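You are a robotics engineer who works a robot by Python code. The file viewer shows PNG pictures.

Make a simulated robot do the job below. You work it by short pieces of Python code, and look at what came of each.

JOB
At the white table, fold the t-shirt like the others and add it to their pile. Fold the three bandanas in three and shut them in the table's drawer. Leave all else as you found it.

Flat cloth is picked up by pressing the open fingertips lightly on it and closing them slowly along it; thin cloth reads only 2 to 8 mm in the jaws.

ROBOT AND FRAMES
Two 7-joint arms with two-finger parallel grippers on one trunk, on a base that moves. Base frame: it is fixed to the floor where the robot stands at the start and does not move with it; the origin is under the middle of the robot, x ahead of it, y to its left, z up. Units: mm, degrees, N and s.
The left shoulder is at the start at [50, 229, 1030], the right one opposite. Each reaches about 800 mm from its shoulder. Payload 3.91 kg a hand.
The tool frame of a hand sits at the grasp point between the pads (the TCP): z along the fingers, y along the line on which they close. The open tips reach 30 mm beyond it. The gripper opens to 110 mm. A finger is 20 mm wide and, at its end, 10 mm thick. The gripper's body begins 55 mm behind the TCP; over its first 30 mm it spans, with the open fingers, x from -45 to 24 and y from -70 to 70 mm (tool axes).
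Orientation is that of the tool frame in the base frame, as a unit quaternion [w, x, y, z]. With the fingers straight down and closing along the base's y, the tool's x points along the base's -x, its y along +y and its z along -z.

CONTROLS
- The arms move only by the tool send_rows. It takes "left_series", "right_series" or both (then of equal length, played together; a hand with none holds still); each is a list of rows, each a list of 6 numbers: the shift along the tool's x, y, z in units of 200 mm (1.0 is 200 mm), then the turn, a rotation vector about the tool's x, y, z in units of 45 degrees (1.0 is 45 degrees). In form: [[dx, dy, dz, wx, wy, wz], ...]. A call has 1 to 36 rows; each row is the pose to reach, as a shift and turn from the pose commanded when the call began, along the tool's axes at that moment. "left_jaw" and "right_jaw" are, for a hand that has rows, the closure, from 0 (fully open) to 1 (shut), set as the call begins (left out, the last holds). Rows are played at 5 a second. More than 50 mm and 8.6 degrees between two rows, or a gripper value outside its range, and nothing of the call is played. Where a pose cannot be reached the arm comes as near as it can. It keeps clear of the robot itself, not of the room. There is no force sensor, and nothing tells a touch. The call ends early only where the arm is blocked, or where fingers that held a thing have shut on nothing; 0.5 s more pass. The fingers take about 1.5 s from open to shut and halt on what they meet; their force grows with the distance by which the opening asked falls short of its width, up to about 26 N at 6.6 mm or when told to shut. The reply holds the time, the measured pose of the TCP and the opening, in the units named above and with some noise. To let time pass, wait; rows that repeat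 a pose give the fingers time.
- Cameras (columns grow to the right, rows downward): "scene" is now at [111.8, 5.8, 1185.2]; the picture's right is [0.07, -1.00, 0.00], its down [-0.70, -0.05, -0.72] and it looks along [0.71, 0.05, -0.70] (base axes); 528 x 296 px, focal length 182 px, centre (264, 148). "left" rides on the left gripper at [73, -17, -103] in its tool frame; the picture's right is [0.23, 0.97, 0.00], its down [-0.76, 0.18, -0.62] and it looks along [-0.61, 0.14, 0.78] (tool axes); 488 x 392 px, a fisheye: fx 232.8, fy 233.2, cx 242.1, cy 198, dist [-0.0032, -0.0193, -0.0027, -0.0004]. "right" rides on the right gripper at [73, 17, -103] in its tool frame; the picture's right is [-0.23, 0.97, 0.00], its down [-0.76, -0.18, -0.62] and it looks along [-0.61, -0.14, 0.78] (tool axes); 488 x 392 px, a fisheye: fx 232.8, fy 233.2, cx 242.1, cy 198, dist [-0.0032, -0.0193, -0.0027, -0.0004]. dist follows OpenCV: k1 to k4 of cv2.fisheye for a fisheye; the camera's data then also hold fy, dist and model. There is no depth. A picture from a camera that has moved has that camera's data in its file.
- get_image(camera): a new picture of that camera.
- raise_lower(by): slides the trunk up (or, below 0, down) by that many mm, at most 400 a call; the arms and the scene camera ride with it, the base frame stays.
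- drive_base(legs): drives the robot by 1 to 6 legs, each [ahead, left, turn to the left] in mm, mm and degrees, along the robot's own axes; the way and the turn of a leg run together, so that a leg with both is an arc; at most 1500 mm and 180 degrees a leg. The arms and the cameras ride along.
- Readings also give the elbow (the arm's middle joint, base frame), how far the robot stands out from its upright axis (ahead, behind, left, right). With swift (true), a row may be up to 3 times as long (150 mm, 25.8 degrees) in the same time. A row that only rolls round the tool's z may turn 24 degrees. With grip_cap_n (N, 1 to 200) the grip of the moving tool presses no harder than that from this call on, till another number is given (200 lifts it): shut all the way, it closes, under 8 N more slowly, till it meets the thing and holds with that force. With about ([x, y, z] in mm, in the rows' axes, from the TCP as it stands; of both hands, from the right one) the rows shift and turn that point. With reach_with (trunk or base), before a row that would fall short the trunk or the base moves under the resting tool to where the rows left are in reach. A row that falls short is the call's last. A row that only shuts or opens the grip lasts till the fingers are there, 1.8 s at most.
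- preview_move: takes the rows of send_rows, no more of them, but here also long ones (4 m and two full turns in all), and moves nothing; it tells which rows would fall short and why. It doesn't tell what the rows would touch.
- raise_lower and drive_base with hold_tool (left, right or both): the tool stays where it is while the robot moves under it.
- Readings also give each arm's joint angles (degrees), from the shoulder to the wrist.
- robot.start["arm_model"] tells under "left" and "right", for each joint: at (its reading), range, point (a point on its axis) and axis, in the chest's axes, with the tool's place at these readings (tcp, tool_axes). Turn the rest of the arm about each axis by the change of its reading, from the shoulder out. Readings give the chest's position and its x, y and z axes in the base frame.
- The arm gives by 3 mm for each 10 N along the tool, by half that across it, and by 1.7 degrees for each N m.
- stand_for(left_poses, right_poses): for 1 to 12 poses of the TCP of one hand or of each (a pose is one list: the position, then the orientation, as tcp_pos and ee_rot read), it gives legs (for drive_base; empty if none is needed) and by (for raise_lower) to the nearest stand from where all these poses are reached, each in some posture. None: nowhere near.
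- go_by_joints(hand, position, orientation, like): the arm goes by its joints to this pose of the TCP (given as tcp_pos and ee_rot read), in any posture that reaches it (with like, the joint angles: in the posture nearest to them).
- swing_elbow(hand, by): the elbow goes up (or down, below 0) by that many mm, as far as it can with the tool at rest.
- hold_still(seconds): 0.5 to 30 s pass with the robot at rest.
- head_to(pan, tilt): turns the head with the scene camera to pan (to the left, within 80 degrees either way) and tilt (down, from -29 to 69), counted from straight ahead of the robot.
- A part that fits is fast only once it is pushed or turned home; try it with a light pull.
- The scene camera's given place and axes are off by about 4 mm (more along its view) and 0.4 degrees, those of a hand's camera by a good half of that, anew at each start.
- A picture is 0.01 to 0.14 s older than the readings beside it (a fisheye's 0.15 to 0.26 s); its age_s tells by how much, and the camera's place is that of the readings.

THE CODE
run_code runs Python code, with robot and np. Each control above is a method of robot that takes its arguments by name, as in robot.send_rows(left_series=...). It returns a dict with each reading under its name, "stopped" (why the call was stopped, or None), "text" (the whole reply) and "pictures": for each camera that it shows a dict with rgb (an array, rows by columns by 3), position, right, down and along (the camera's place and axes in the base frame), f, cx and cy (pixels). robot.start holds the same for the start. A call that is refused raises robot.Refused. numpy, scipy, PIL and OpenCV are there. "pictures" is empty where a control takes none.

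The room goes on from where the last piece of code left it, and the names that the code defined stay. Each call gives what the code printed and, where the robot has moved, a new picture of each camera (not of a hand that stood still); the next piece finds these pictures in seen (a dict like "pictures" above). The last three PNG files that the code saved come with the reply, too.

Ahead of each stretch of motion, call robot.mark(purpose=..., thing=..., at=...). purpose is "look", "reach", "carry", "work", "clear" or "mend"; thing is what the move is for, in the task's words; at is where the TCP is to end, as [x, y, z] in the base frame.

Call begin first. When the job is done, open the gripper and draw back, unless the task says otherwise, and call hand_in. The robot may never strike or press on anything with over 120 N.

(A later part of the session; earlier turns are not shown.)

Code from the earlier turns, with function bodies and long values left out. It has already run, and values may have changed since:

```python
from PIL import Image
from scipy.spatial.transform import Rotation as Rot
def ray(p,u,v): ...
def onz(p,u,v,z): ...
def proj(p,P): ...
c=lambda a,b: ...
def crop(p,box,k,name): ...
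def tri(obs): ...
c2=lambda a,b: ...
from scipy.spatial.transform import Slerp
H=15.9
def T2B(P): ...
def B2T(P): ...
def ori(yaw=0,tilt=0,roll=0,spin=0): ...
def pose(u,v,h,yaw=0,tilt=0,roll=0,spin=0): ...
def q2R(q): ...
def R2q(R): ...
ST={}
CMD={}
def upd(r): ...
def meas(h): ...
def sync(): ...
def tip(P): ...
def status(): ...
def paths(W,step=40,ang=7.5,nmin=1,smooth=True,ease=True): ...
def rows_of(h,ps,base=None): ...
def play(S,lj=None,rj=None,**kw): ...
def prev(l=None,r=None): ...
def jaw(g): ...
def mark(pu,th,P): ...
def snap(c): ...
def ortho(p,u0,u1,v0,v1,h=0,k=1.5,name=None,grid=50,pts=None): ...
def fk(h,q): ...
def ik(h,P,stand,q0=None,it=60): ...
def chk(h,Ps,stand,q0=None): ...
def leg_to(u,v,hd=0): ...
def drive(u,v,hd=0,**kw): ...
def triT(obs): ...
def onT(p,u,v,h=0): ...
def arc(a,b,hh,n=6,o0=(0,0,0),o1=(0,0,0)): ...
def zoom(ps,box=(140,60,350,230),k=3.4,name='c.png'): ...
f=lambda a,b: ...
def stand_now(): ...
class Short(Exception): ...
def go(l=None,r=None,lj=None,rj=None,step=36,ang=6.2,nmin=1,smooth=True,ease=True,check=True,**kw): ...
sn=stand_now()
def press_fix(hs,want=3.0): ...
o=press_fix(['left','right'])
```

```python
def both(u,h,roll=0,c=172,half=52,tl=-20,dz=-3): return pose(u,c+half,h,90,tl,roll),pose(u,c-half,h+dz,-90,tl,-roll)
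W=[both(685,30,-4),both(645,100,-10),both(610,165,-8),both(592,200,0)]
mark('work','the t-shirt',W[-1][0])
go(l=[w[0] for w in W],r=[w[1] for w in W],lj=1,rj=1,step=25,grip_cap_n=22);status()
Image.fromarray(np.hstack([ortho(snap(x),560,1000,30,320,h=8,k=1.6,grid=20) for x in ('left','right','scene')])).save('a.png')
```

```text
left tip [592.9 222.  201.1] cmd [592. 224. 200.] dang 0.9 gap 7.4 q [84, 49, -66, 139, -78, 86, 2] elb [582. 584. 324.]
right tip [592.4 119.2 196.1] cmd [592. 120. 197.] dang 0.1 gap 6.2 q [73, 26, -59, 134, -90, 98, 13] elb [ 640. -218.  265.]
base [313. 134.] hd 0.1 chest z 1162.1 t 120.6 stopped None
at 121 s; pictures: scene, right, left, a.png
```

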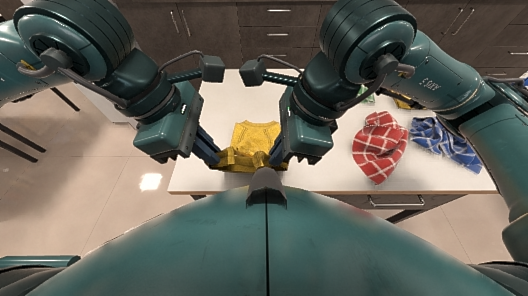

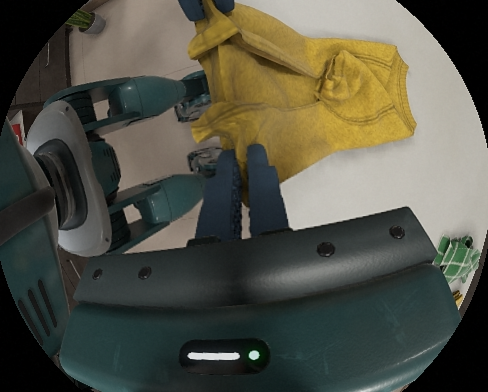

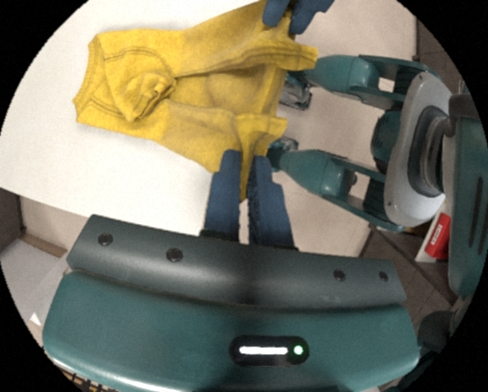

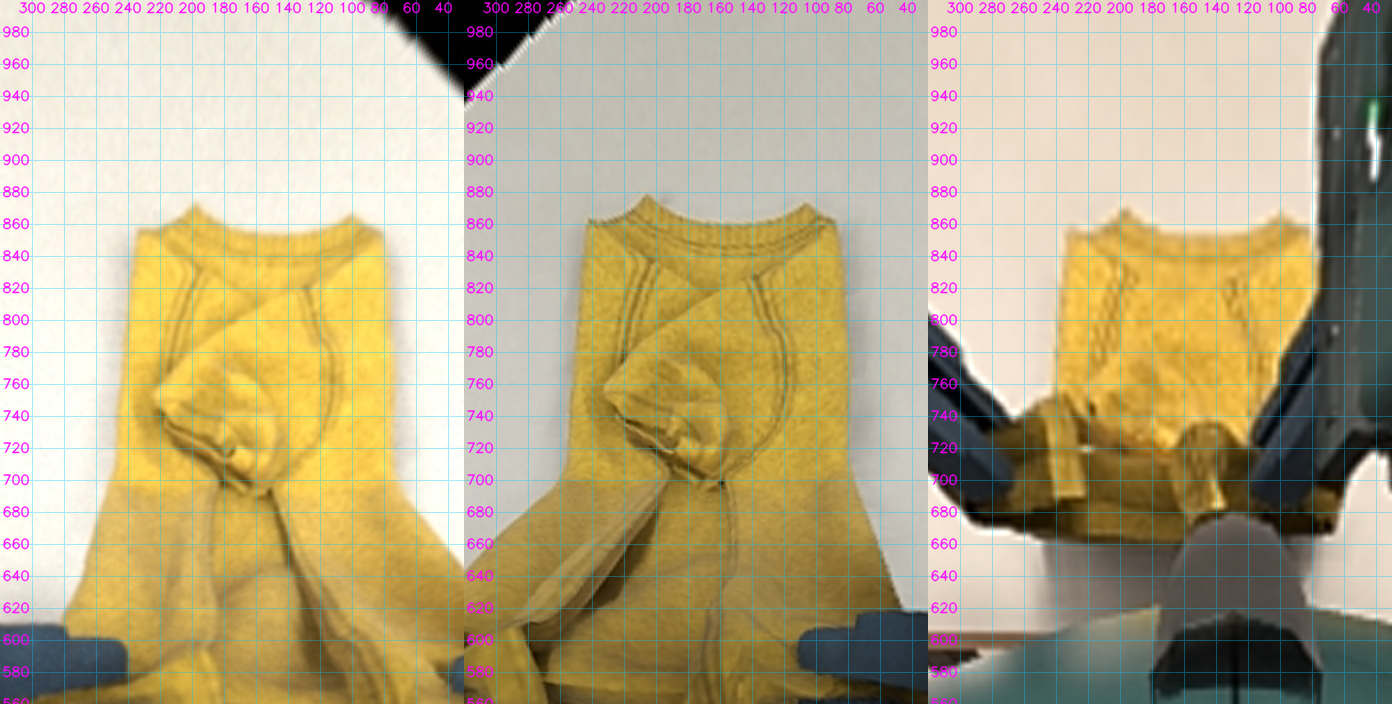

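```python
W=[both(600,155,4,c=166),both(645,135,12,c=162),both(725,108,24,c=160),both(782,68,34,c=159),both(806,30,40,c=159)]
mark('work','the t-shirt',W[-1][0])
go(l=[w[0] for w in W],r=[w[1] for w in W],step=24);status()
zoom([snap('left'),snap('right')],box=(40,0,450,240),k=1.8)
Image.fromarray(np.hstack([ortho(snap(x),600,920,30,300,h=18,k=1.8,grid=20) for x in ('left','right','scene')])).save('a.png')
```

```text
Traceback (most recent call last):
  File "code55", line 4, in <module>
    go(l=[w[0] for w in W],r=[w[1] for w in W],step=24);status()
    ~~^^^^^^^^^^^^^^^^^^^^^^^^^^^^^^^^^^^^^^^^^^^^^^^^^
  File "code37", line 15, in go
    raise Short(t['text'])
Short: right hand would fall short: row 14 (row 14: the arm is stretched; short by 9.0 mm and 1.0 degrees; the last pose is in reach with the trunk moved by -50.0 mm; with reach_with the robot looks for a place from which the rows are in reach)
at 121 s; pictures: scene
```

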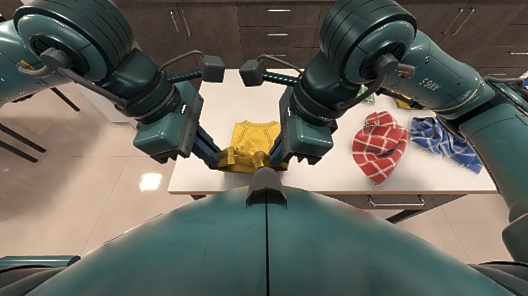

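```python
W=[both(600,155,4,c=166),both(645,135,10,c=162),both(725,108,20,c=160),both(782,68,27,c=159),both(806,30,31,c=159)]
mark('work','the t-shirt',W[-1][0])
go(l=[w[0] for w in W],r=[w[1] for w in W],step=24);status()
zoom([snap('left'),snap('right')],box=(40,0,450,240),k=1.8)
Image.fromarray(np.hstack([ortho(snap(x),600,920,30,300,h=18,k=1.8,grid=20) for x in ('left','right','scene')])).save('a.png')
```

```text
left tip [805.2 212.   28.9] cmd [806. 211.  30.] dang 0.7 gap 6.6 q [72, 13, -79, 46, -76, 101, -62] elb [657. 415. 249.]
right tip [805.9 106.9  25.9] cmd [806. 107.  27.] dang 0.4 gap 6.0 q [69, 5, -69, 40, -86, 102, -61] elb [ 657. -104.  234.]
base [313. 134.] hd 0.1 chest z 1162.1 t 124.1 stopped None
at 127 s; pictures: scene, right, left, c.png, a.png
```

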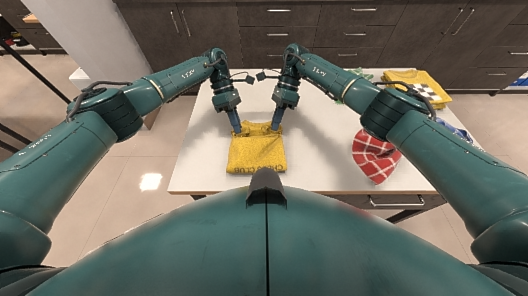

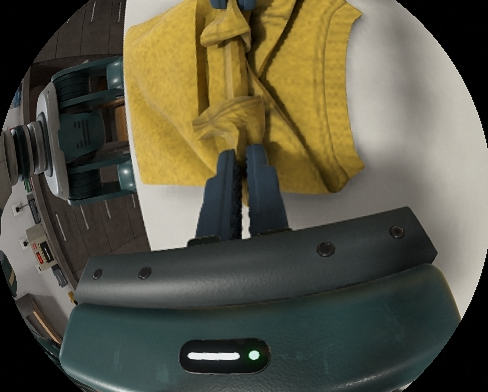

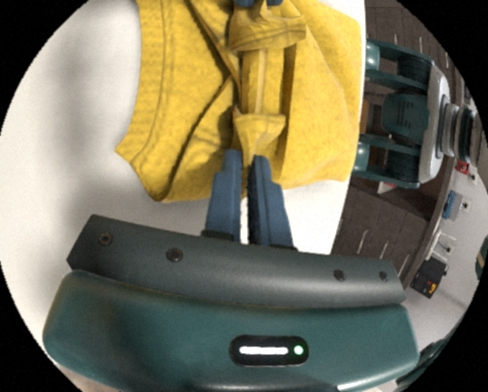

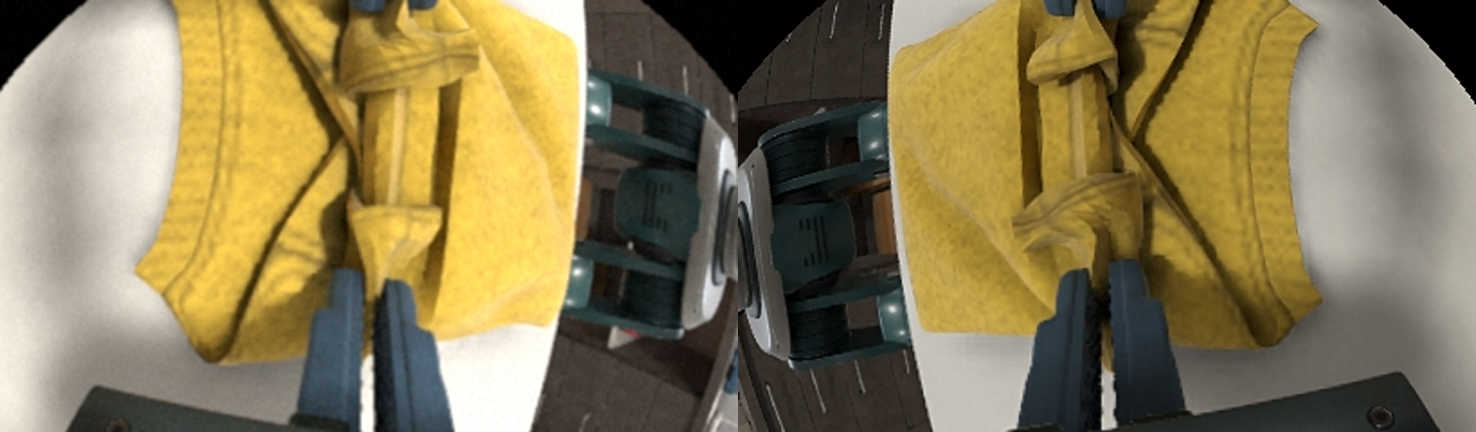

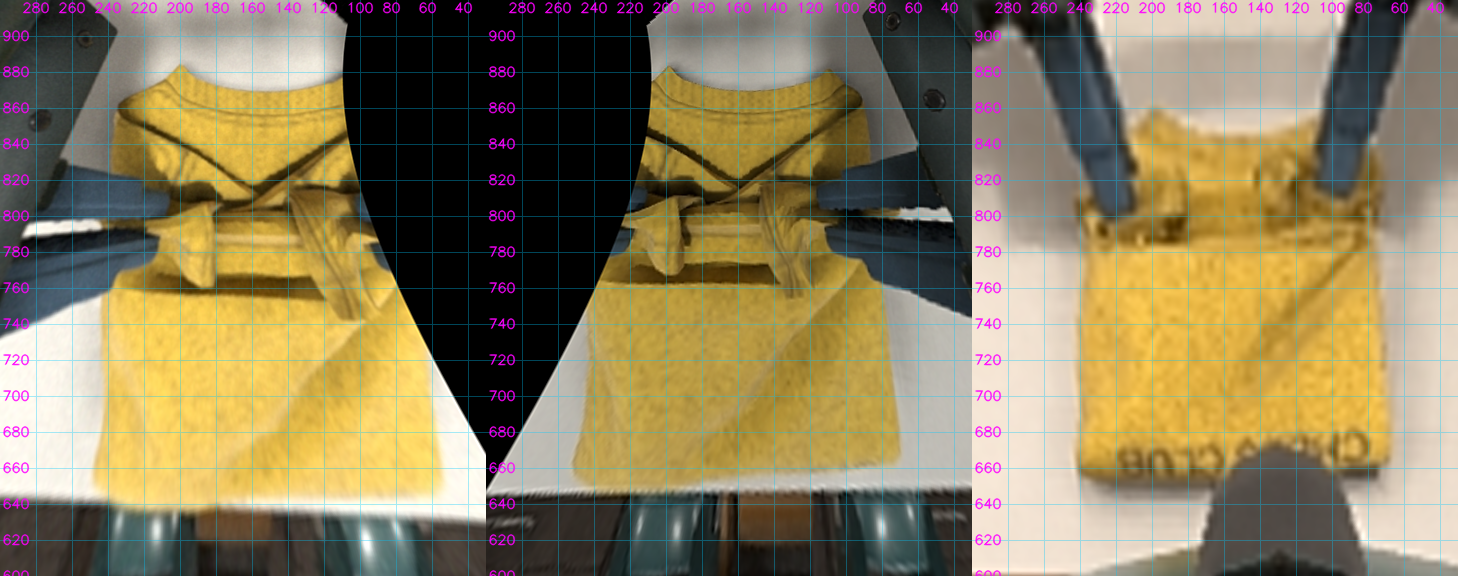

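```python
W=[both(812,32,29,c=159),both(835,34,20,c=159),both(845,70,8,c=159,half=60),both(830,100,0,c=159,half=75)]
mark('clear','the t-shirt',W[-1][0])
go(l=[w[0] for w in W],r=[w[1] for w in W],lj=jaw(22),rj=jaw(22),step=[3,14,25,30],grip_cap_n=200);status()
zoom([snap('left'),snap('right')],box=(100,0,400,200),k=2.4)
Image.fromarray(np.hstack([ortho(snap(x),600,920,30,300,h=18,k=1.8,grid=20) for x in ('left','right','scene')])).save('a.png')
```

```text
left tip [830.2 234.2  98.9] cmd [830. 234. 100.] dang 1.0 gap 21.6 q [78, 35, -78, 87, -88, 80, -40] elb [625. 525. 286.]
right tip [830.   82.9  95.9] cmd [830.  84.  97.] dang 0.4 gap 22.0 q [70, 26, -67, 85, -97, 85, -36] elb [ 636. -217.  249.]
base [313. 134.] hd 0.1 chest z 1161.8 t 129.2 stopped None
at 129 s; pictures: scene, right, left, c.png, a.png
```

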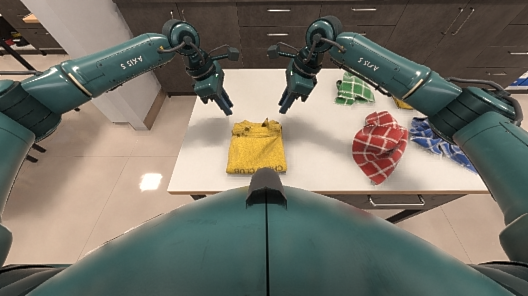

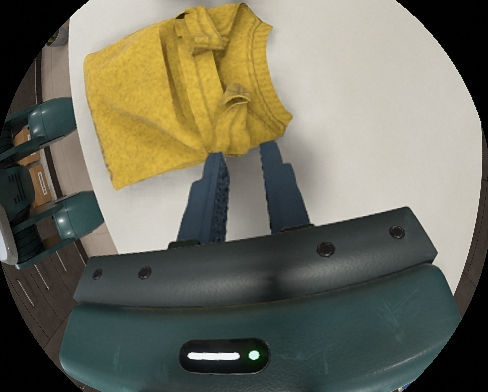

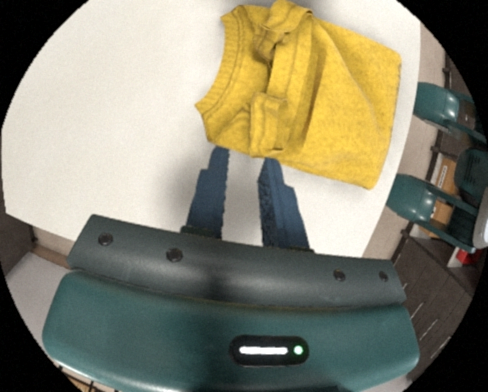

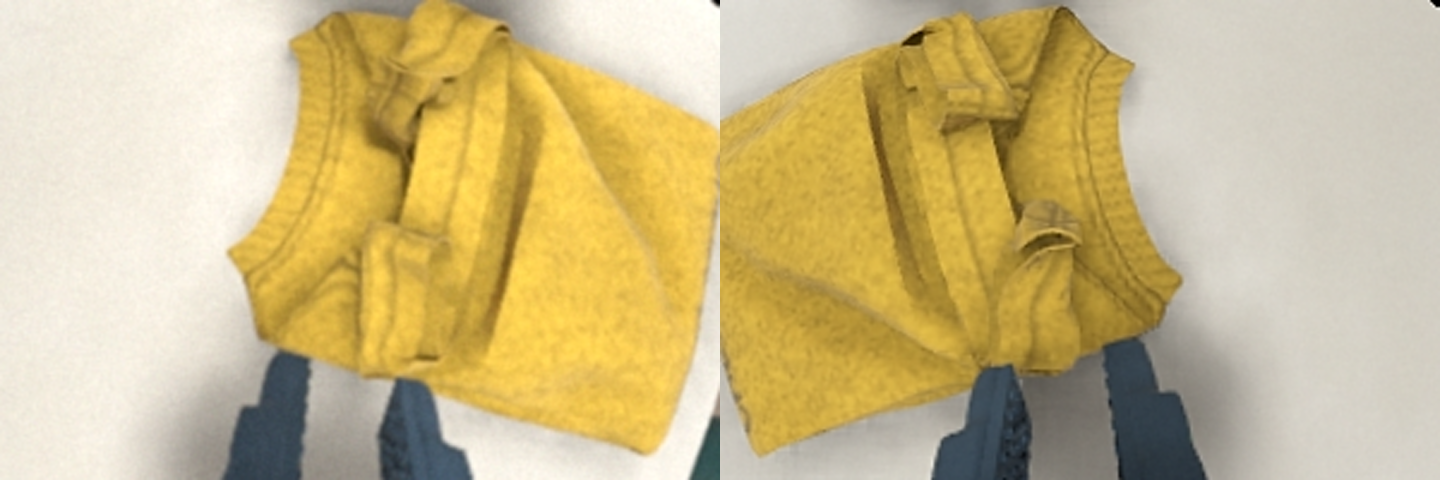

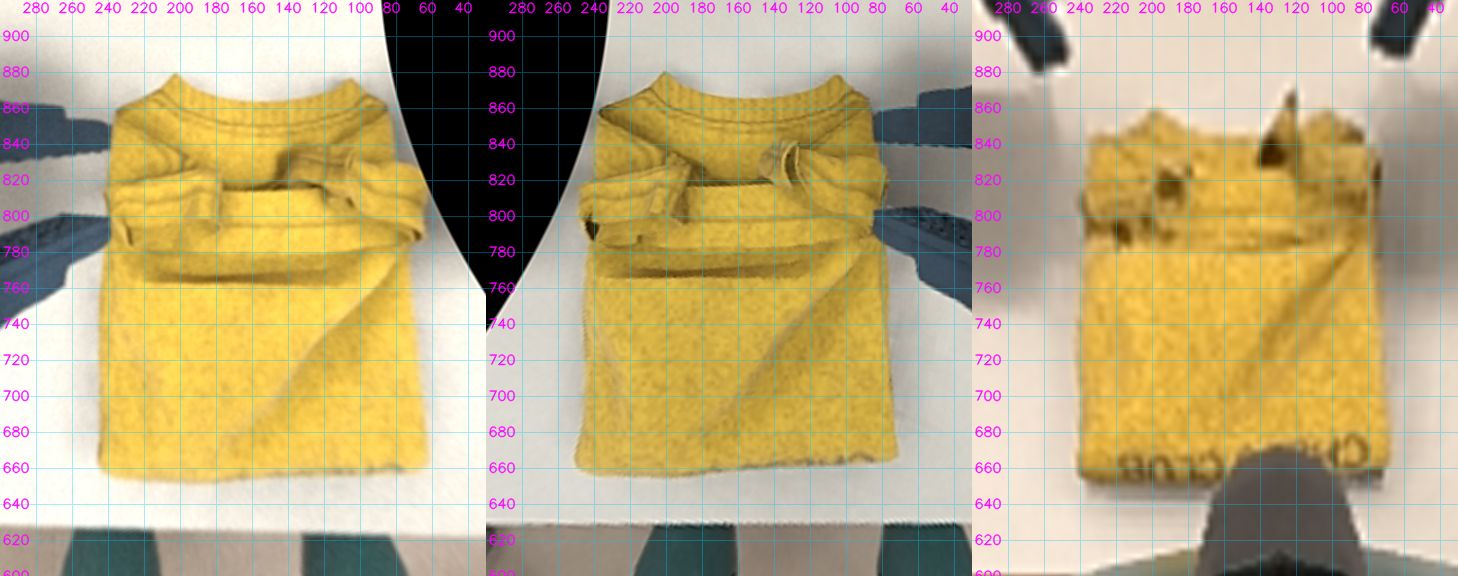

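```python
mark('work','the t-shirt',pose(725,157,10,0,35))
go(l=[pose(760,240,110,50,8),pose(715,170,75,8,32),pose(722,157,35,0,35),pose(722,157,10,0,35)],r=[pose(835,60,115,-60,-15),pose(820,90,110,-20,-14),pose(790,140,85,-4,-15),pose(772,159,60,0,-15)],lj=jaw(92),rj=jaw(92),step=[36,36,25,14],ang=7);status()
zoom([snap('left'),snap('right')],box=(80,0,420,240),k=2.1)
```

```text
left tip [721.9 157.3  12.2] cmd [722. 157.  10.] dang 0.7 gap 91.4 q [82, 16, -113, 119, -142, 86, -66] elb [663. 431. 290.]
right tip [771.2 158.4  58.3] cmd [772. 159.  60.] dang 0.2 gap 91.4 q [75, 3, -79, 66, -94, 100, -118] elb [664. -95. 262.]
base [313. 134.] hd 0.1 chest z 1161.9 t 134.1 stopped None
at 134 s; pictures: scene, right, left, c.png
```

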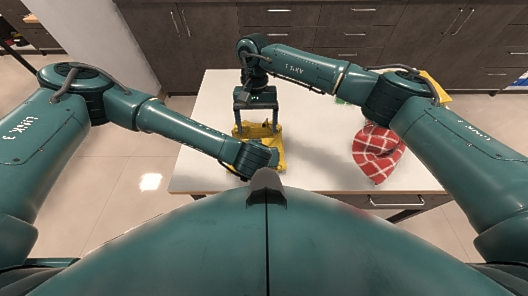

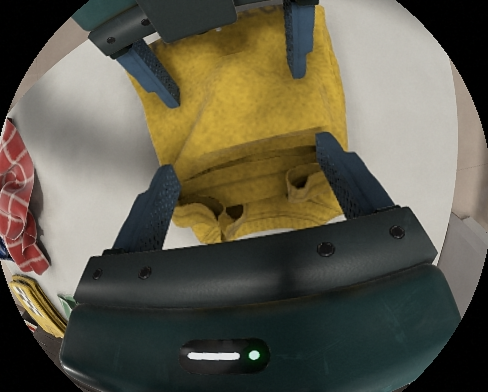

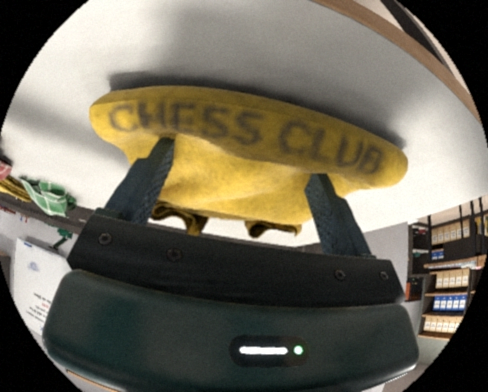

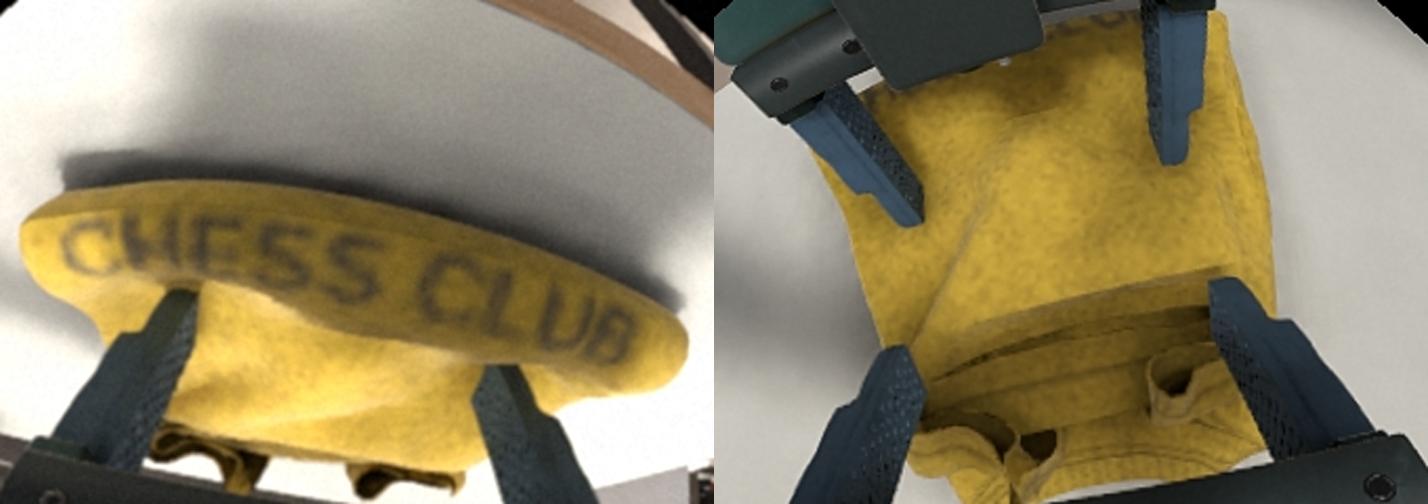

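```python
mark('work','the t-shirt',pose(880,159,8,0,0))
Rw=[pose(766,159,35,0,-15),pose(768,159,14,0,-15),pose(795,159,10,0,-12),pose(835,159,8,0,-6),pose(872,159,8,0,0),pose(880,159,40,0,3),pose(850,120,95,0,10)]
go(l=[pose(722,157,8,0,35)]*7,r=Rw,step=[16,12,12,14,14,25,36]);status()
pr=snap('right');crop(pr,(80,0,420,220),3,'c.png')
Image.fromarray(np.hstack([ortho(x,600,920,30,300,h=14,k=1.8,grid=20) for x in (pr,snap('scene'))])).save('a.png')
```

```text
left tip [721.9 157.4  11.7] cmd [722. 157.   8.] dang 0.6 gap 91.4 q [82, 16, -113, 119, -142, 86, -66] elb [664. 432. 290.]
right tip [850.  119.3  93.5] cmd [850. 120.  95.] dang 0.2 gap 91.4 q [81, 12, -82, 78, -109, 90, -116] elb [ 667. -143.  291.]
base [313. 134.] hd 0.1 chest z 1161.9 t 138.2 stopped None
at 138 s; pictures: scene, right, c.png, a.png
```

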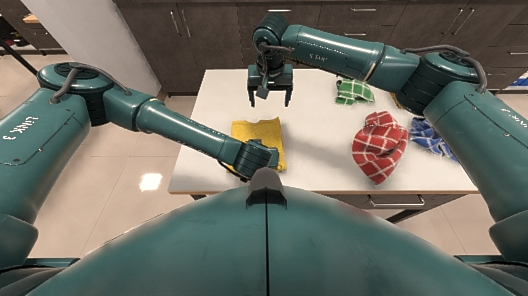

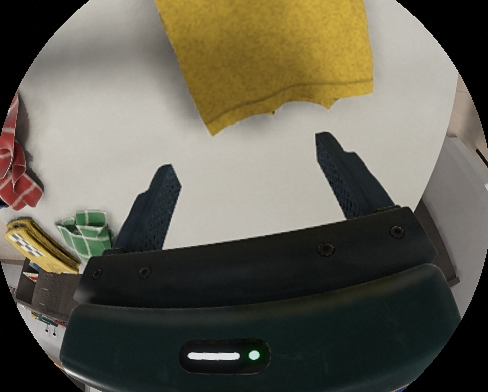

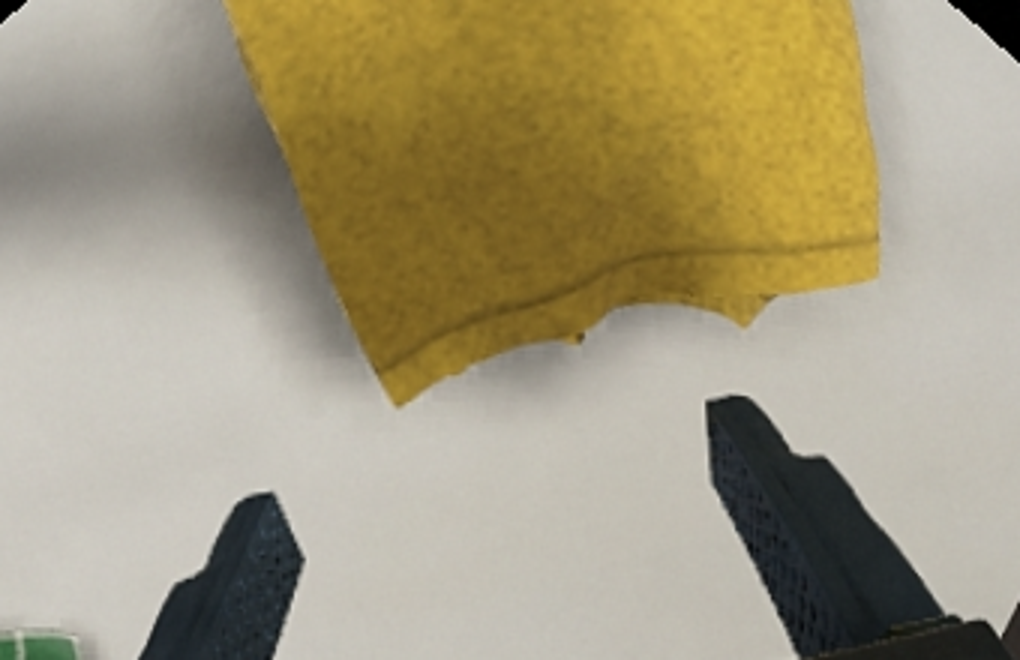

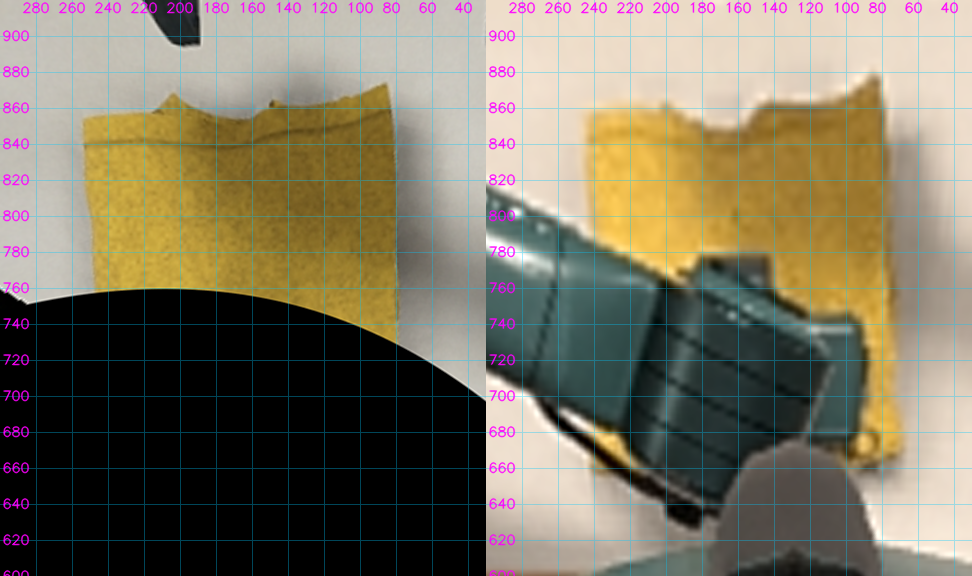

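```python
def seq(h,Ps,stand,q0,n=6,show=True):
    q=np.array(q0,float);prevP=None
    for P in Ps:
        if prevP is not None:
            sl=Slerp([0,1],Rot.from_matrix([prevP[1],P[1]]))
            for t in np.linspace(0,1,n+1)[1:-1]: q,e,W=ik(h,(prevP[0]+(P[0]-prevP[0])*t,sl(t).as_matrix()),stand,q)
        q,e,W=ik(h,P,stand,q);prevP=P
        if show:print(h,tip(P).round(),'err %.0f'%e,q.round().astype(int).tolist(),'elb',W[3].round(),'wr',W[5].round())
    return q
q0=ST['right_joint angles']
for cz in (1160,):
    sA=(110,134,0,cz);sB=(313,-240,0,cz)
    q=seq('right',[pose(600,-100,120,0,10),pose(560,50,100,-60,0,30),pose(560,157,15,-90,0,75),pose(604,157,8,-90,0,75),pose(620,157,120,-90,0,50),pose(620,60,260,-90,0,10),pose(600,-95,280,-90,0,0),pose(600,-95,280,-180,0,0),pose(600,-95,280,-270,0,0)],sA,q0)
    q=seq('right',[pose(803,-469,280,-270,0,0),pose(1100,-467,210,-270,0,-50),pose(1020,-467,120,-270,0,-60),pose(965,-467,50,-270,0,-65)],sB,q)
```

```text
right [ 600. -100.  120.] err 0 [80, 52, -77, 105, -103, 91, -128] elb [ 366. -325.  304.] wr [ 562. -100.  337.]
right [560.  50. 100.] err 0 [67, 43, -74, 124, -126, 79, -42] elb [ 383. -291.  246.] wr [465.  -5. 291.]
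right [560. 157.  15.] err 0 [87, -15, -143, 103, -161, 102, 59] elb [455.  -3. 303.] wr [348. 157.  72.]
right [604. 157.   8.] err 2 [88, -14, -144, 96, -161, 94, 57] elb [457.  -9. 307.] wr [392. 159.  67.]
right [620. 157. 120.] err 0 [111, 2, -124, 108, -130, 71, 32] elb [454. -87. 437.] wr [451. 157. 261.]
right [620.  60. 260.] err 0 [122, 21, -110, 87, -68, 81, -30] elb [ 414. -189.  489.] wr [582.  60. 477.]
right [600. -95. 280.] err 0 [125, 41, -112, 87, -64, 94, -48] elb [ 367. -283.  472.] wr [600. -95. 500.]
right [600. -95. 280.] err 0 [132, 38, -124, 87, -57, 88, 39] elb [ 356. -271.  500.] wr [600. -95. 500.]
right [600. -95. 280.] err 0 [141, 32, -138, 87, -48, 81, 123] elb [ 343. -247.  536.] wr [600. -95. 500.]
right [ 803. -469.  280.] err 0 [141, 32, -138, 87, -48, 81, 123] elb [ 546. -621.  536.] wr [ 803. -469.  500.]
right [1100. -467.  210.] err 0 [111, 16, -142, 51, -74, 27, 129] elb [ 650. -541.  429.] wr [ 931. -467.  351.]
right [1020. -467.  120.] err 0 [84, 41, -100, 85, -155, 44, 169] elb [ 609. -657.  305.] wr [ 829. -467.  230.]
right [ 965. -467.   50.] err 34 [72, 46, -93, 92, -161, 45, 169] elb [ 581. -677.  263.] wr [ 786. -475.  177.]
at 138 s; pictures: none, as the robot has not moved
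```

```python
for cz in (1160,1080):
    sA=(110,160,0,cz)
    print('cz',cz)
    q=seq('right',[pose(600,-100,120,0,10),pose(560,-30,100,-60,0,30),pose(560,10,20,-90,0,70),pose(604,10,8,-90,0,70),pose(640,10,120,-90,0,45),pose(620,-30,240,-90,0,10),pose(600,-95,250,-90,0,0),pose(600,-95,250,-180,0,0),pose(600,-95,250,-270,0,0)],sA,q0)
    for vb in (-40,-120):
        sB=(313,vb,0,cz);print('vb',vb)
        seq('right',[pose(803,vb-255,250,-270,0,0),pose(1100,-467,210,-270,0,-50),pose(1020,-467,120,-270,0,-58),pose(965,-467,50,-270,0,-62)],sB,q)
```

```text
cz 1160
right [ 600. -100.  120.] err 0 [80, 55, -76, 105, -102, 90, -131] elb [ 351. -312.  305.] wr [ 562. -100.  337.]
right [560. -30. 100.] err 0 [65, 64, -72, 127, -117, 68, -56] elb [ 303. -338.  277.] wr [465. -85. 291.]
right [560.  10.  20.] err 25 [-26, -20, 0, 123, -161, 27, -127] elb [52. 37. 65.] wr [348. -15.  77.]
right [604.  10.   8.] err 26 [-16, -20, 3, 115, -161, 28, -127] elb [96. 36. 51.] wr [392. -16.  64.]
right [640.  10. 120.] err 96 [12, -20, 16, 124, -161, 84, -116] elb [238.  32.  53.] wr [460. -87. 217.]
right [620. -30. 240.] err 0 [84, 37, -59, 95, -102, 112, -37] elb [ 418. -241.  318.] wr [582. -30. 457.]
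right [600. -95. 250.] err 0 [94, 46, -70, 90, -87, 112, -45] elb [ 389. -277.  357.] wr [600. -95. 470.]
right [600. -95. 250.] err 0 [94, 46, -72, 90, -87, 111, 45] elb [ 389. -278.  360.] wr [600. -95. 470.]
right [600. -95. 250.] err 0 [95, 46, -73, 90, -86, 111, 135] elb [ 387. -279.  363.] wr [600. -95. 470.]
vb -40
right [ 803. -295.  250.] err 0 [95, 46, -73, 90, -86, 111, 135] elb [ 590. -479.  363.] wr [ 803. -295.  470.]
right [1100. -467.  210.] err 0 [86, 32, -67, 28, -104, 47, 82] elb [ 636. -417.  324.] wr [ 931. -467.  351.]
right [1020. -467.  120.] err 0 [66, 56, -70, 71, -125, 30, 117] elb [ 538. -516.  266.] wr [ 833. -467.  237.]
right [ 965. -467.   50.] err 0 [47, 62, -62, 81, -153, 21, 141] elb [ 488. -533.  231.] wr [ 771. -467.  153.]
vb -120
right [ 803. -375.  250.] err 0 [95, 46, -73, 90, -86, 111, 135] elb [ 590. -559.  363.] wr [ 803. -375.  470.]
right [1100. -467.  210.] err 0 [85, 33, -72, 44, -115, 48, 103] elb [ 634. -500.  317.] wr [ 931. -467.  351.]
right [1020. -467.  120.] err 0 [68, 52, -74, 79, -141, 37, 137] elb [ 556. -581.  263.] wr [ 833. -467.  237.]
right [ 965. -467.   50.] err 0 [33, 49, -40, 89, -161, 36, 134] elb [ 490. -575.  165.] wr [ 771. -467.  153.]
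cz 1080
right [ 600. -100.  120.] err 0 [87, 53, -72, 103, -96, 100, -132] elb [ 360. -307.  253.] wr [ 562. -100.  337.]
right [560. -30. 100.] err 0 [76, 63, -67, 127, -105, 77, -57] elb [ 314. -337.  226.] wr [465. -85. 291.]
right [560.  10.  20.] err 29 [109, 15, -144, 136, -161, 96, 55] elb [ 452. -136.  337.] wr [358.  42. 114.]
right [604.  10.   8.] err 32 [108, 16, -144, 127, -161, 87, 51] elb [ 451. -144.  335.] wr [405.  44. 105.]
right [640.  10. 120.] err 0 [139, 26, -143, 121, -120, 46, 16] elb [ 360. -194.  458.] wr [484.  10. 276.]
right [620. -30. 240.] err 0 [143, 29, -133, 87, -51, 77, -51] elb [ 338. -205.  471.] wr [582. -30. 457.]
right [600. -95. 250.] err 0 [143, 34, -135, 81, -48, 90, -60] elb [ 331. -230.  459.] wr [600. -95. 470.]
right [600. -95. 250.] err 0 [147, 30, -144, 81, -41, 85, 25] elb [ 323. -212.  478.] wr [600. -95. 470.]
right [600. -95. 250.] err 0 [147, 30, -144, 81, -41, 85, 115] elb [ 323. -212.  479.] wr [600. -95. 470.]
vb -40
right [ 803. -295.  250.] err 0 [147, 30, -144, 81, -41, 85, 115] elb [ 526. -412.  479.] wr [ 803. -295.  470.]
right [1100. -467.  210.] err 0 [105, 26, -126, 17, -45, 46, 74] elb [ 643. -390.  317.] wr [ 931. -467.  351.]
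right [1020. -467.  120.] err 0 [119, 50, -144, 74, -102, 13, 135] elb [ 554. -498.  343.] wr [ 834. -467.  237.]
right [ 965. -467.   50.] err 0 [98, 66, -120, 89, -155, 19, 168] elb [ 503. -546.  266.] wr [ 771. -467.  153.]
vb -120
right [ 803. -375.  250.] err 0 [147, 30, -144, 81, -41, 85, 115] elb [ 526. -492.  479.] wr [ 803. -375.  470.]
right [1100. -467.  210.] err 0 [114, 26, -136, 39, -54, 37, 96] elb [ 630. -471.  357.] wr [ 931. -467.  351.]
right [1020. -467.  120.] err 0 [118, 45, -140, 82, -128, 22, 165] elb [ 571. -559.  352.] wr [ 833. -467.  237.]
right [ 965. -467.   50.] err 0 [87, 62, -105, 96, -158, 34, 169] elb [ 524. -614.  244.] wr [ 771. -467.  153.]
at 138 s; pictures: none, as the robot has not moved
```

```python
mark('carry','the t-shirt',pose(633,25,4,0,8))
Lw=[pose(715,150,8,0,33),pose(680,95,6.5,0,20),pose(629,25,4,0,8)]
Rw=[pose(830,0,130,-10,10),pose(750,-170,160,-30,5),pose(660,-260,160,-45,0,10)]
go(l=Lw,r=Rw,step=26);status()
pr=snap('right');pl=snap('left');zoom([pl,pr],box=(0,0,488,260),k=1.5)
Image.fromarray(np.hstack([ortho(x,520,840,-110,170,h=14,k=1.8,grid=20) for x in (pl,pr)])).save('a.png')
```

```text
left tip [630.6  26.2   8. ] cmd [629.  25.   4.] dang 0.9 gap 91.4 q [77, -5, -100, 98, -112, 86, -73] elb [663. 314. 264.]
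right tip [ 660.8 -261.2  158.9] cmd [ 660. -260.  160.] dang 0.2 gap 91.4 q [76, 95, -69, 121, -82, 86, -108] elb [ 359. -406.  347.]
base [313. 134.] hd 0.1 chest z 1162.1 t 143.0 stopped None
at 143 s; pictures: scene, right, left, c.png, a.png
```

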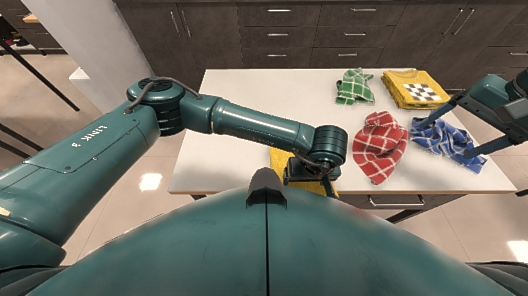

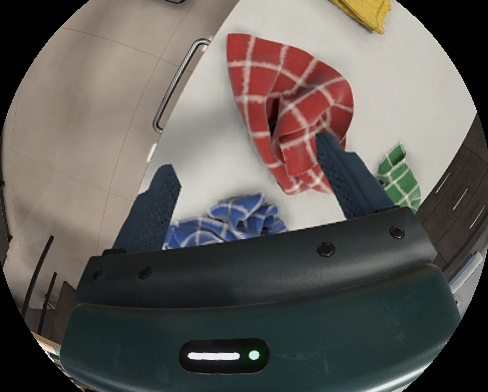

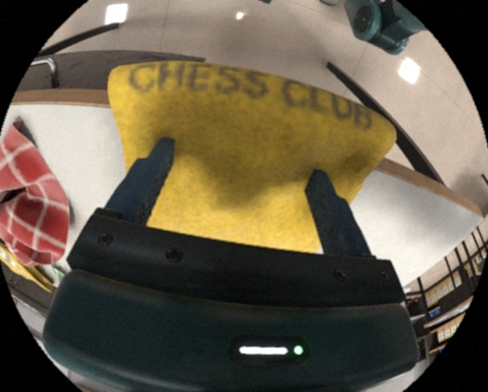

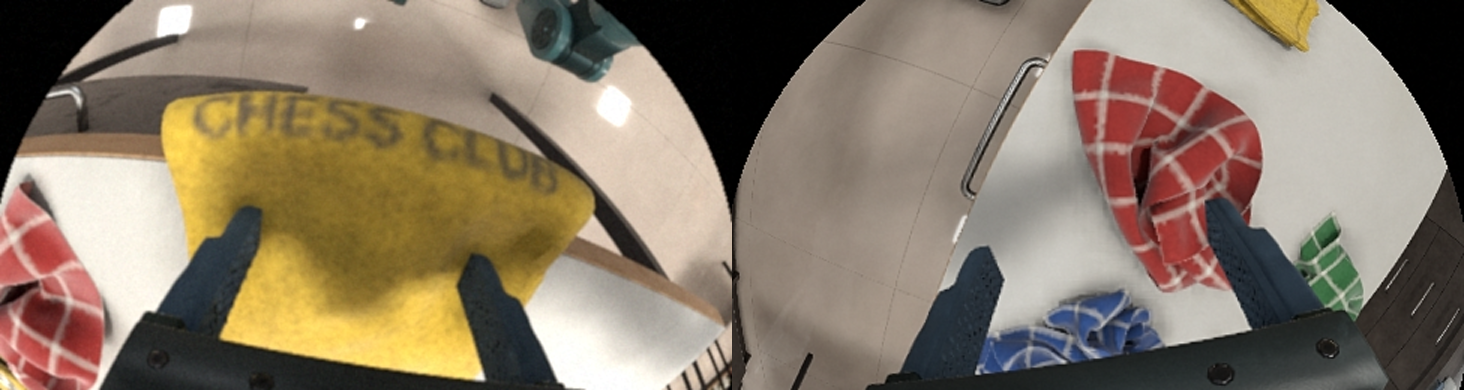

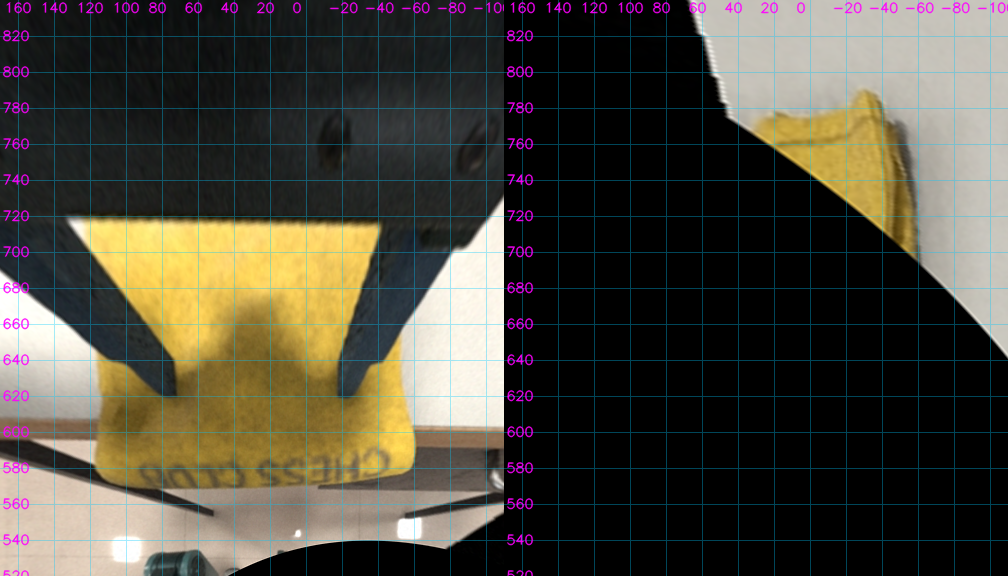

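```python
mark('clear','the t-shirt',pose(690,430,220,0,10))
go(l=[pose(631,27,50,0,8),pose(680,200,160,0,10),pose(690,430,220,0,10)],step=[25,40,40]);status()
def shift(P,stand):
    "pose P at a planned stand, expressed as it would be for the present stand"
    sn=stand_now()
    def M(s_): return Rot.from_euler('z',H+s_[2],degrees=True).as_matrix(),T2B([s_[0],s_[1],s_[3]])
    Ra,ca=M(stand);Rb,cb=M(sn);Q=Rb@Ra.T
    return (cb+Q@(P[0]-ca),Q@P[1])
for cz in (1160,1080,1020):
  for ub in (110,):
    sA=(ub,134,0,cz);sB=(313,-60,0,cz)
    A=[pose(560,-60,80,-75,0,45),pose(555,27,30,-90,0,62),pose(604,27,8,-90,0,62),pose(620,10,120,-90,0,40),pose(610,-60,210,-90,0,0),pose(610,-90,220,-180,0,0),pose(610,-120,220,-270,0,0)]
    B=[pose(1090,-467,215,-270,0,-50),pose(1020,-467,120,-270,0,-58),pose(965,-467,50,-270,0,-62)]
    print(cz,ub);prev(r=[shift(P,sA) for P in A]+[shift(P,sB) for P in B])
Image.fromarray(np.hstack([ortho(x,520,840,-110,170,h=14,k=1.8,grid=20) for x in (snap('scene'),snap('right'))])).save('a.png')
```

```text
left tip [690.7 428.5 222.4] cmd [690. 430. 220.] dang 0.6 gap 91.6 q [94, 73, -73, 126, -85, 101, -126] elb [476. 653. 350.]
right tip [ 660.7 -261.4  157.8] cmd [ 660. -260.  160.] dang 0.2 gap 91.4 q [76, 95, -69, 121, -82, 86, -108] elb [ 359. -406.  345.]
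base [313. 134.] hd 0.1 chest z 1160.5 t 147.2 stopped None
1160 110
right hand would fall short: row 2, 3, 4, 7, 8, 9, 10 (row 2: joint 5 at its end (1 is at the shoulder); short by 86.0 mm and 18.0 degrees; another posture of the arm reaches the last pose; with reach_with the robot looks for a place from which the rows are in reach)
1080 110
right hand would fall short: row 7, 8, 9, 10 (row 7: joint 7 at its end (1 is at the shoulder); short by 6.0 mm and 55.0 degrees; another posture of the arm reaches the last pose; with reach_with the robot looks for a place from which the rows are in reach)
1020 110
right hand would fall short: row 7, 8, 9, 10 (row 7: joint 6, 7 at its end (1 is at the shoulder); short by 7.0 mm and 58.0 degrees; another posture of the arm reaches the last pose; with reach_with the robot looks for a place from which the rows are in reach)
at 147 s; pictures: scene, left, a.png
```

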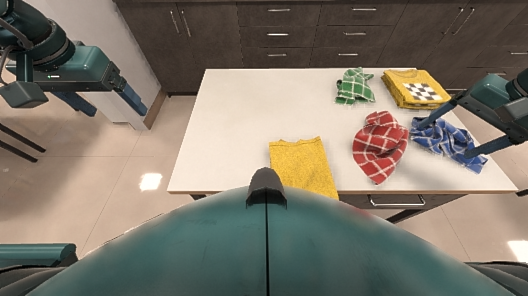

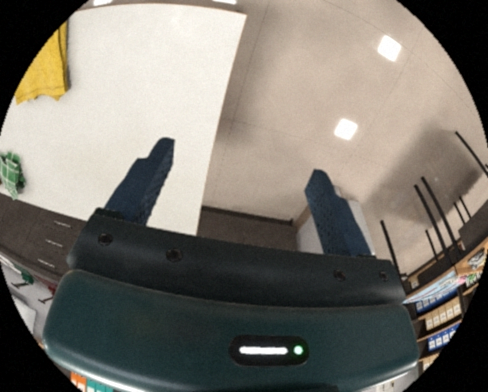

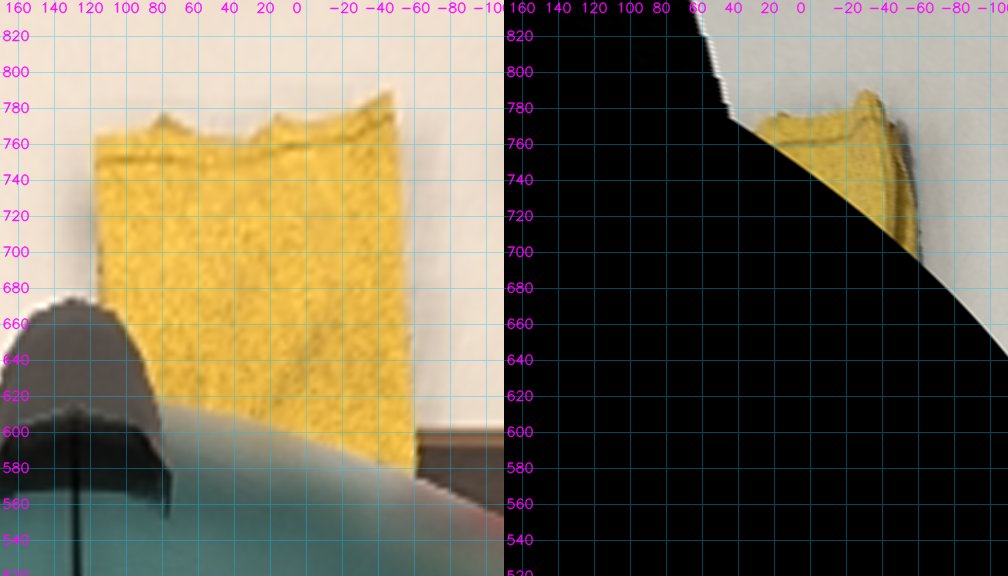

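```python
def rows_of(h,ps,base=None):
    p0,R0_=base or CMD[h];out=[];last=np.zeros(3)
    for p,R in ps:
        w=np.degrees(Rot.from_matrix(R0_.T@R).as_rotvec());n=np.linalg.norm(w)
        if n>90:
            w2=w*(n-360)/n
            if np.linalg.norm(w2-last)<np.linalg.norm(w-last): w=w2
        last=w;out.append([float(x) for x in np.r_[R0_.T@(p-p0)/200,w/45]])
    return out
def dens(Ps,n):
    out=[Ps[0]]
    for a,b in zip(Ps[:-1],Ps[1:]):
        sl=Slerp([0,1],Rot.from_matrix([a[1],b[1]]))
        for t in np.linspace(0,1,n+1)[1:]: out.append((a[0]+(b[0]-a[0])*t,sl(t).as_matrix()))
    return out
for cz in (1090,1050):
  for vb in (-20,-100):
    sA=(110,134,0,cz);sB=(313,vb,0,cz)
    A=[pose(560,-60,80,-75,0,45),pose(555,27,30,-90,0,62),pose(604,27,8,-90,0,62),pose(620,10,120,-90,0,40),pose(610,-60,210,-90,0,0),pose(610,-90,220,-180,0,0),pose(610,-120,220,-270,0,0)]
    B=[pose(1090,-467,215,-270,0,-50),pose(1020,-467,120,-270,0,-58),pose(965,-467,50,-270,0,-62)]
    print(cz,vb);prev(r=dens([shift(P,sA) for P in A]+[shift(P,sB) for P in B],3))
```

```text
1090 -20
every row is in reach
1090 -100
every row is in reach
1050 -20
right hand would fall short: row 22 (row 22: the arm is stretched; short by 4.0 mm and 1.0 degrees; another posture of the arm reaches the last pose; with reach_with the robot looks for a place from which the rows are in reach)
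1050 -100
every row is in reach
at 147 s; pictures: scene
```

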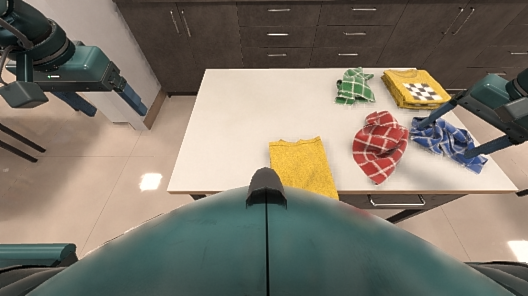

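```python
mark('reach','the t-shirt',pose(602,27,8,-90,0,62))
drive(110,134)
r=robot.raise_lower(by=-75);upd(r);sync()
go(r=[pose(500,-110,70,-72,0,40),pose(535,27,16,-90,0,62)],rj=jaw(80),ang=7);status()
pr=snap('right');crop(pr,(80,0,420,260),3,'a.png')
```

```text
Traceback (most recent call last):
  File "code65", line 5, in <module>
    go(r=[pose(500,-110,70,-72,0,40),pose(535,27,16,-90,0,62)],rj=jaw(80),ang=7);status()
    ~~^^^^^^^^^^^^^^^^^^^^^^^^^^^^^^^^^^^^^^^^^^^^^^^^^^^^^^^^^^^^^^^^^^^^^^^^^^
  File "code37", line 15, in go
    raise Short(t['text'])
Short: right hand would fall short: row 7, 8, 9, 10, 11, 12 (row 7: joint 4 at its end (1 is at the shoulder); short by 33.0 mm and 7.0 degrees; another posture of the arm reaches the last pose; with reach_with the robot looks for a place from which the rows are in reach)
at 150 s; pictures: scene, right, left
```

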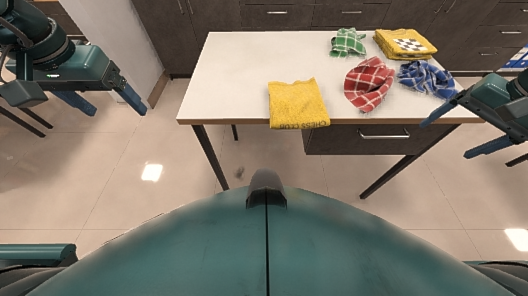

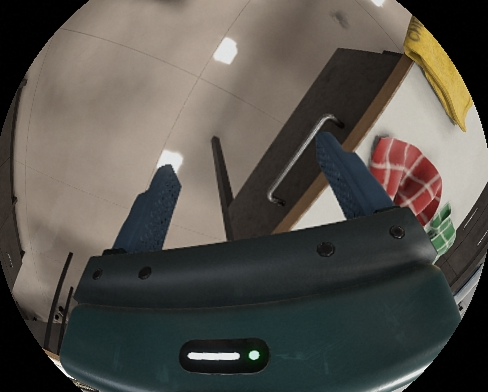

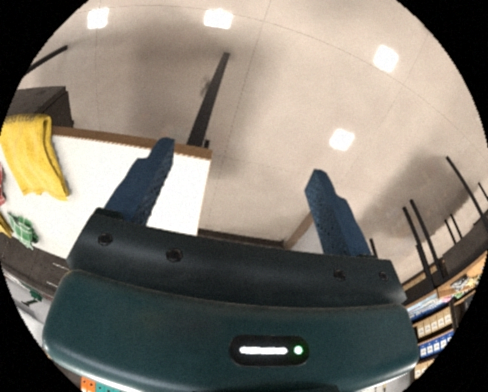

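```python
S8=dict(seen)
status()
go(r=[pose(555,-90,85,-72,0,42),pose(560,27,26,-90,0,62)],rj=jaw(80),ang=7);status()
pr=snap('right');crop(pr,(80,0,420,260),3,'a.png')
ortho(S8['scene'],520,840,-110,170,h=14,k=2.5,grid=20,name='b.png')
```

```text
left tip [485.1 428.4 147.9] cmd [485.1 428.4 147.9] dang 0.0 gap 91.6 q [94, 72, -72, 126, -84, 101, -126] elb [272. 652. 276.]
right tip [ 455.5 -261.2   83.7] cmd [ 455.5 -261.2   83.7] dang 0.0 gap 91.4 q [77, 95, -70, 121, -82, 86, -108] elb [ 154. -405.  270.]
base [112. 132.] hd 0.0 chest z 1085.5 t 150.5 stopped None
left tip [485.3 428.6 147.5] cmd [485.1 428.4 147.9] dang 0.1 gap 91.6 q [94, 72, -72, 126, -85, 101, -126] elb [271. 653. 275.]
right tip [559.5  28.4  26.1] cmd [560.  27.  26.] dang 0.4 gap 79.4 q [104, 20, -136, 134, -164, 90, 45] elb [ 448. -191.  320.]
base [112. 132.] hd 0.0 chest z 1085.4 t 154.7 stopped None
at 155 s; pictures: scene, right, a.png, b.png
```

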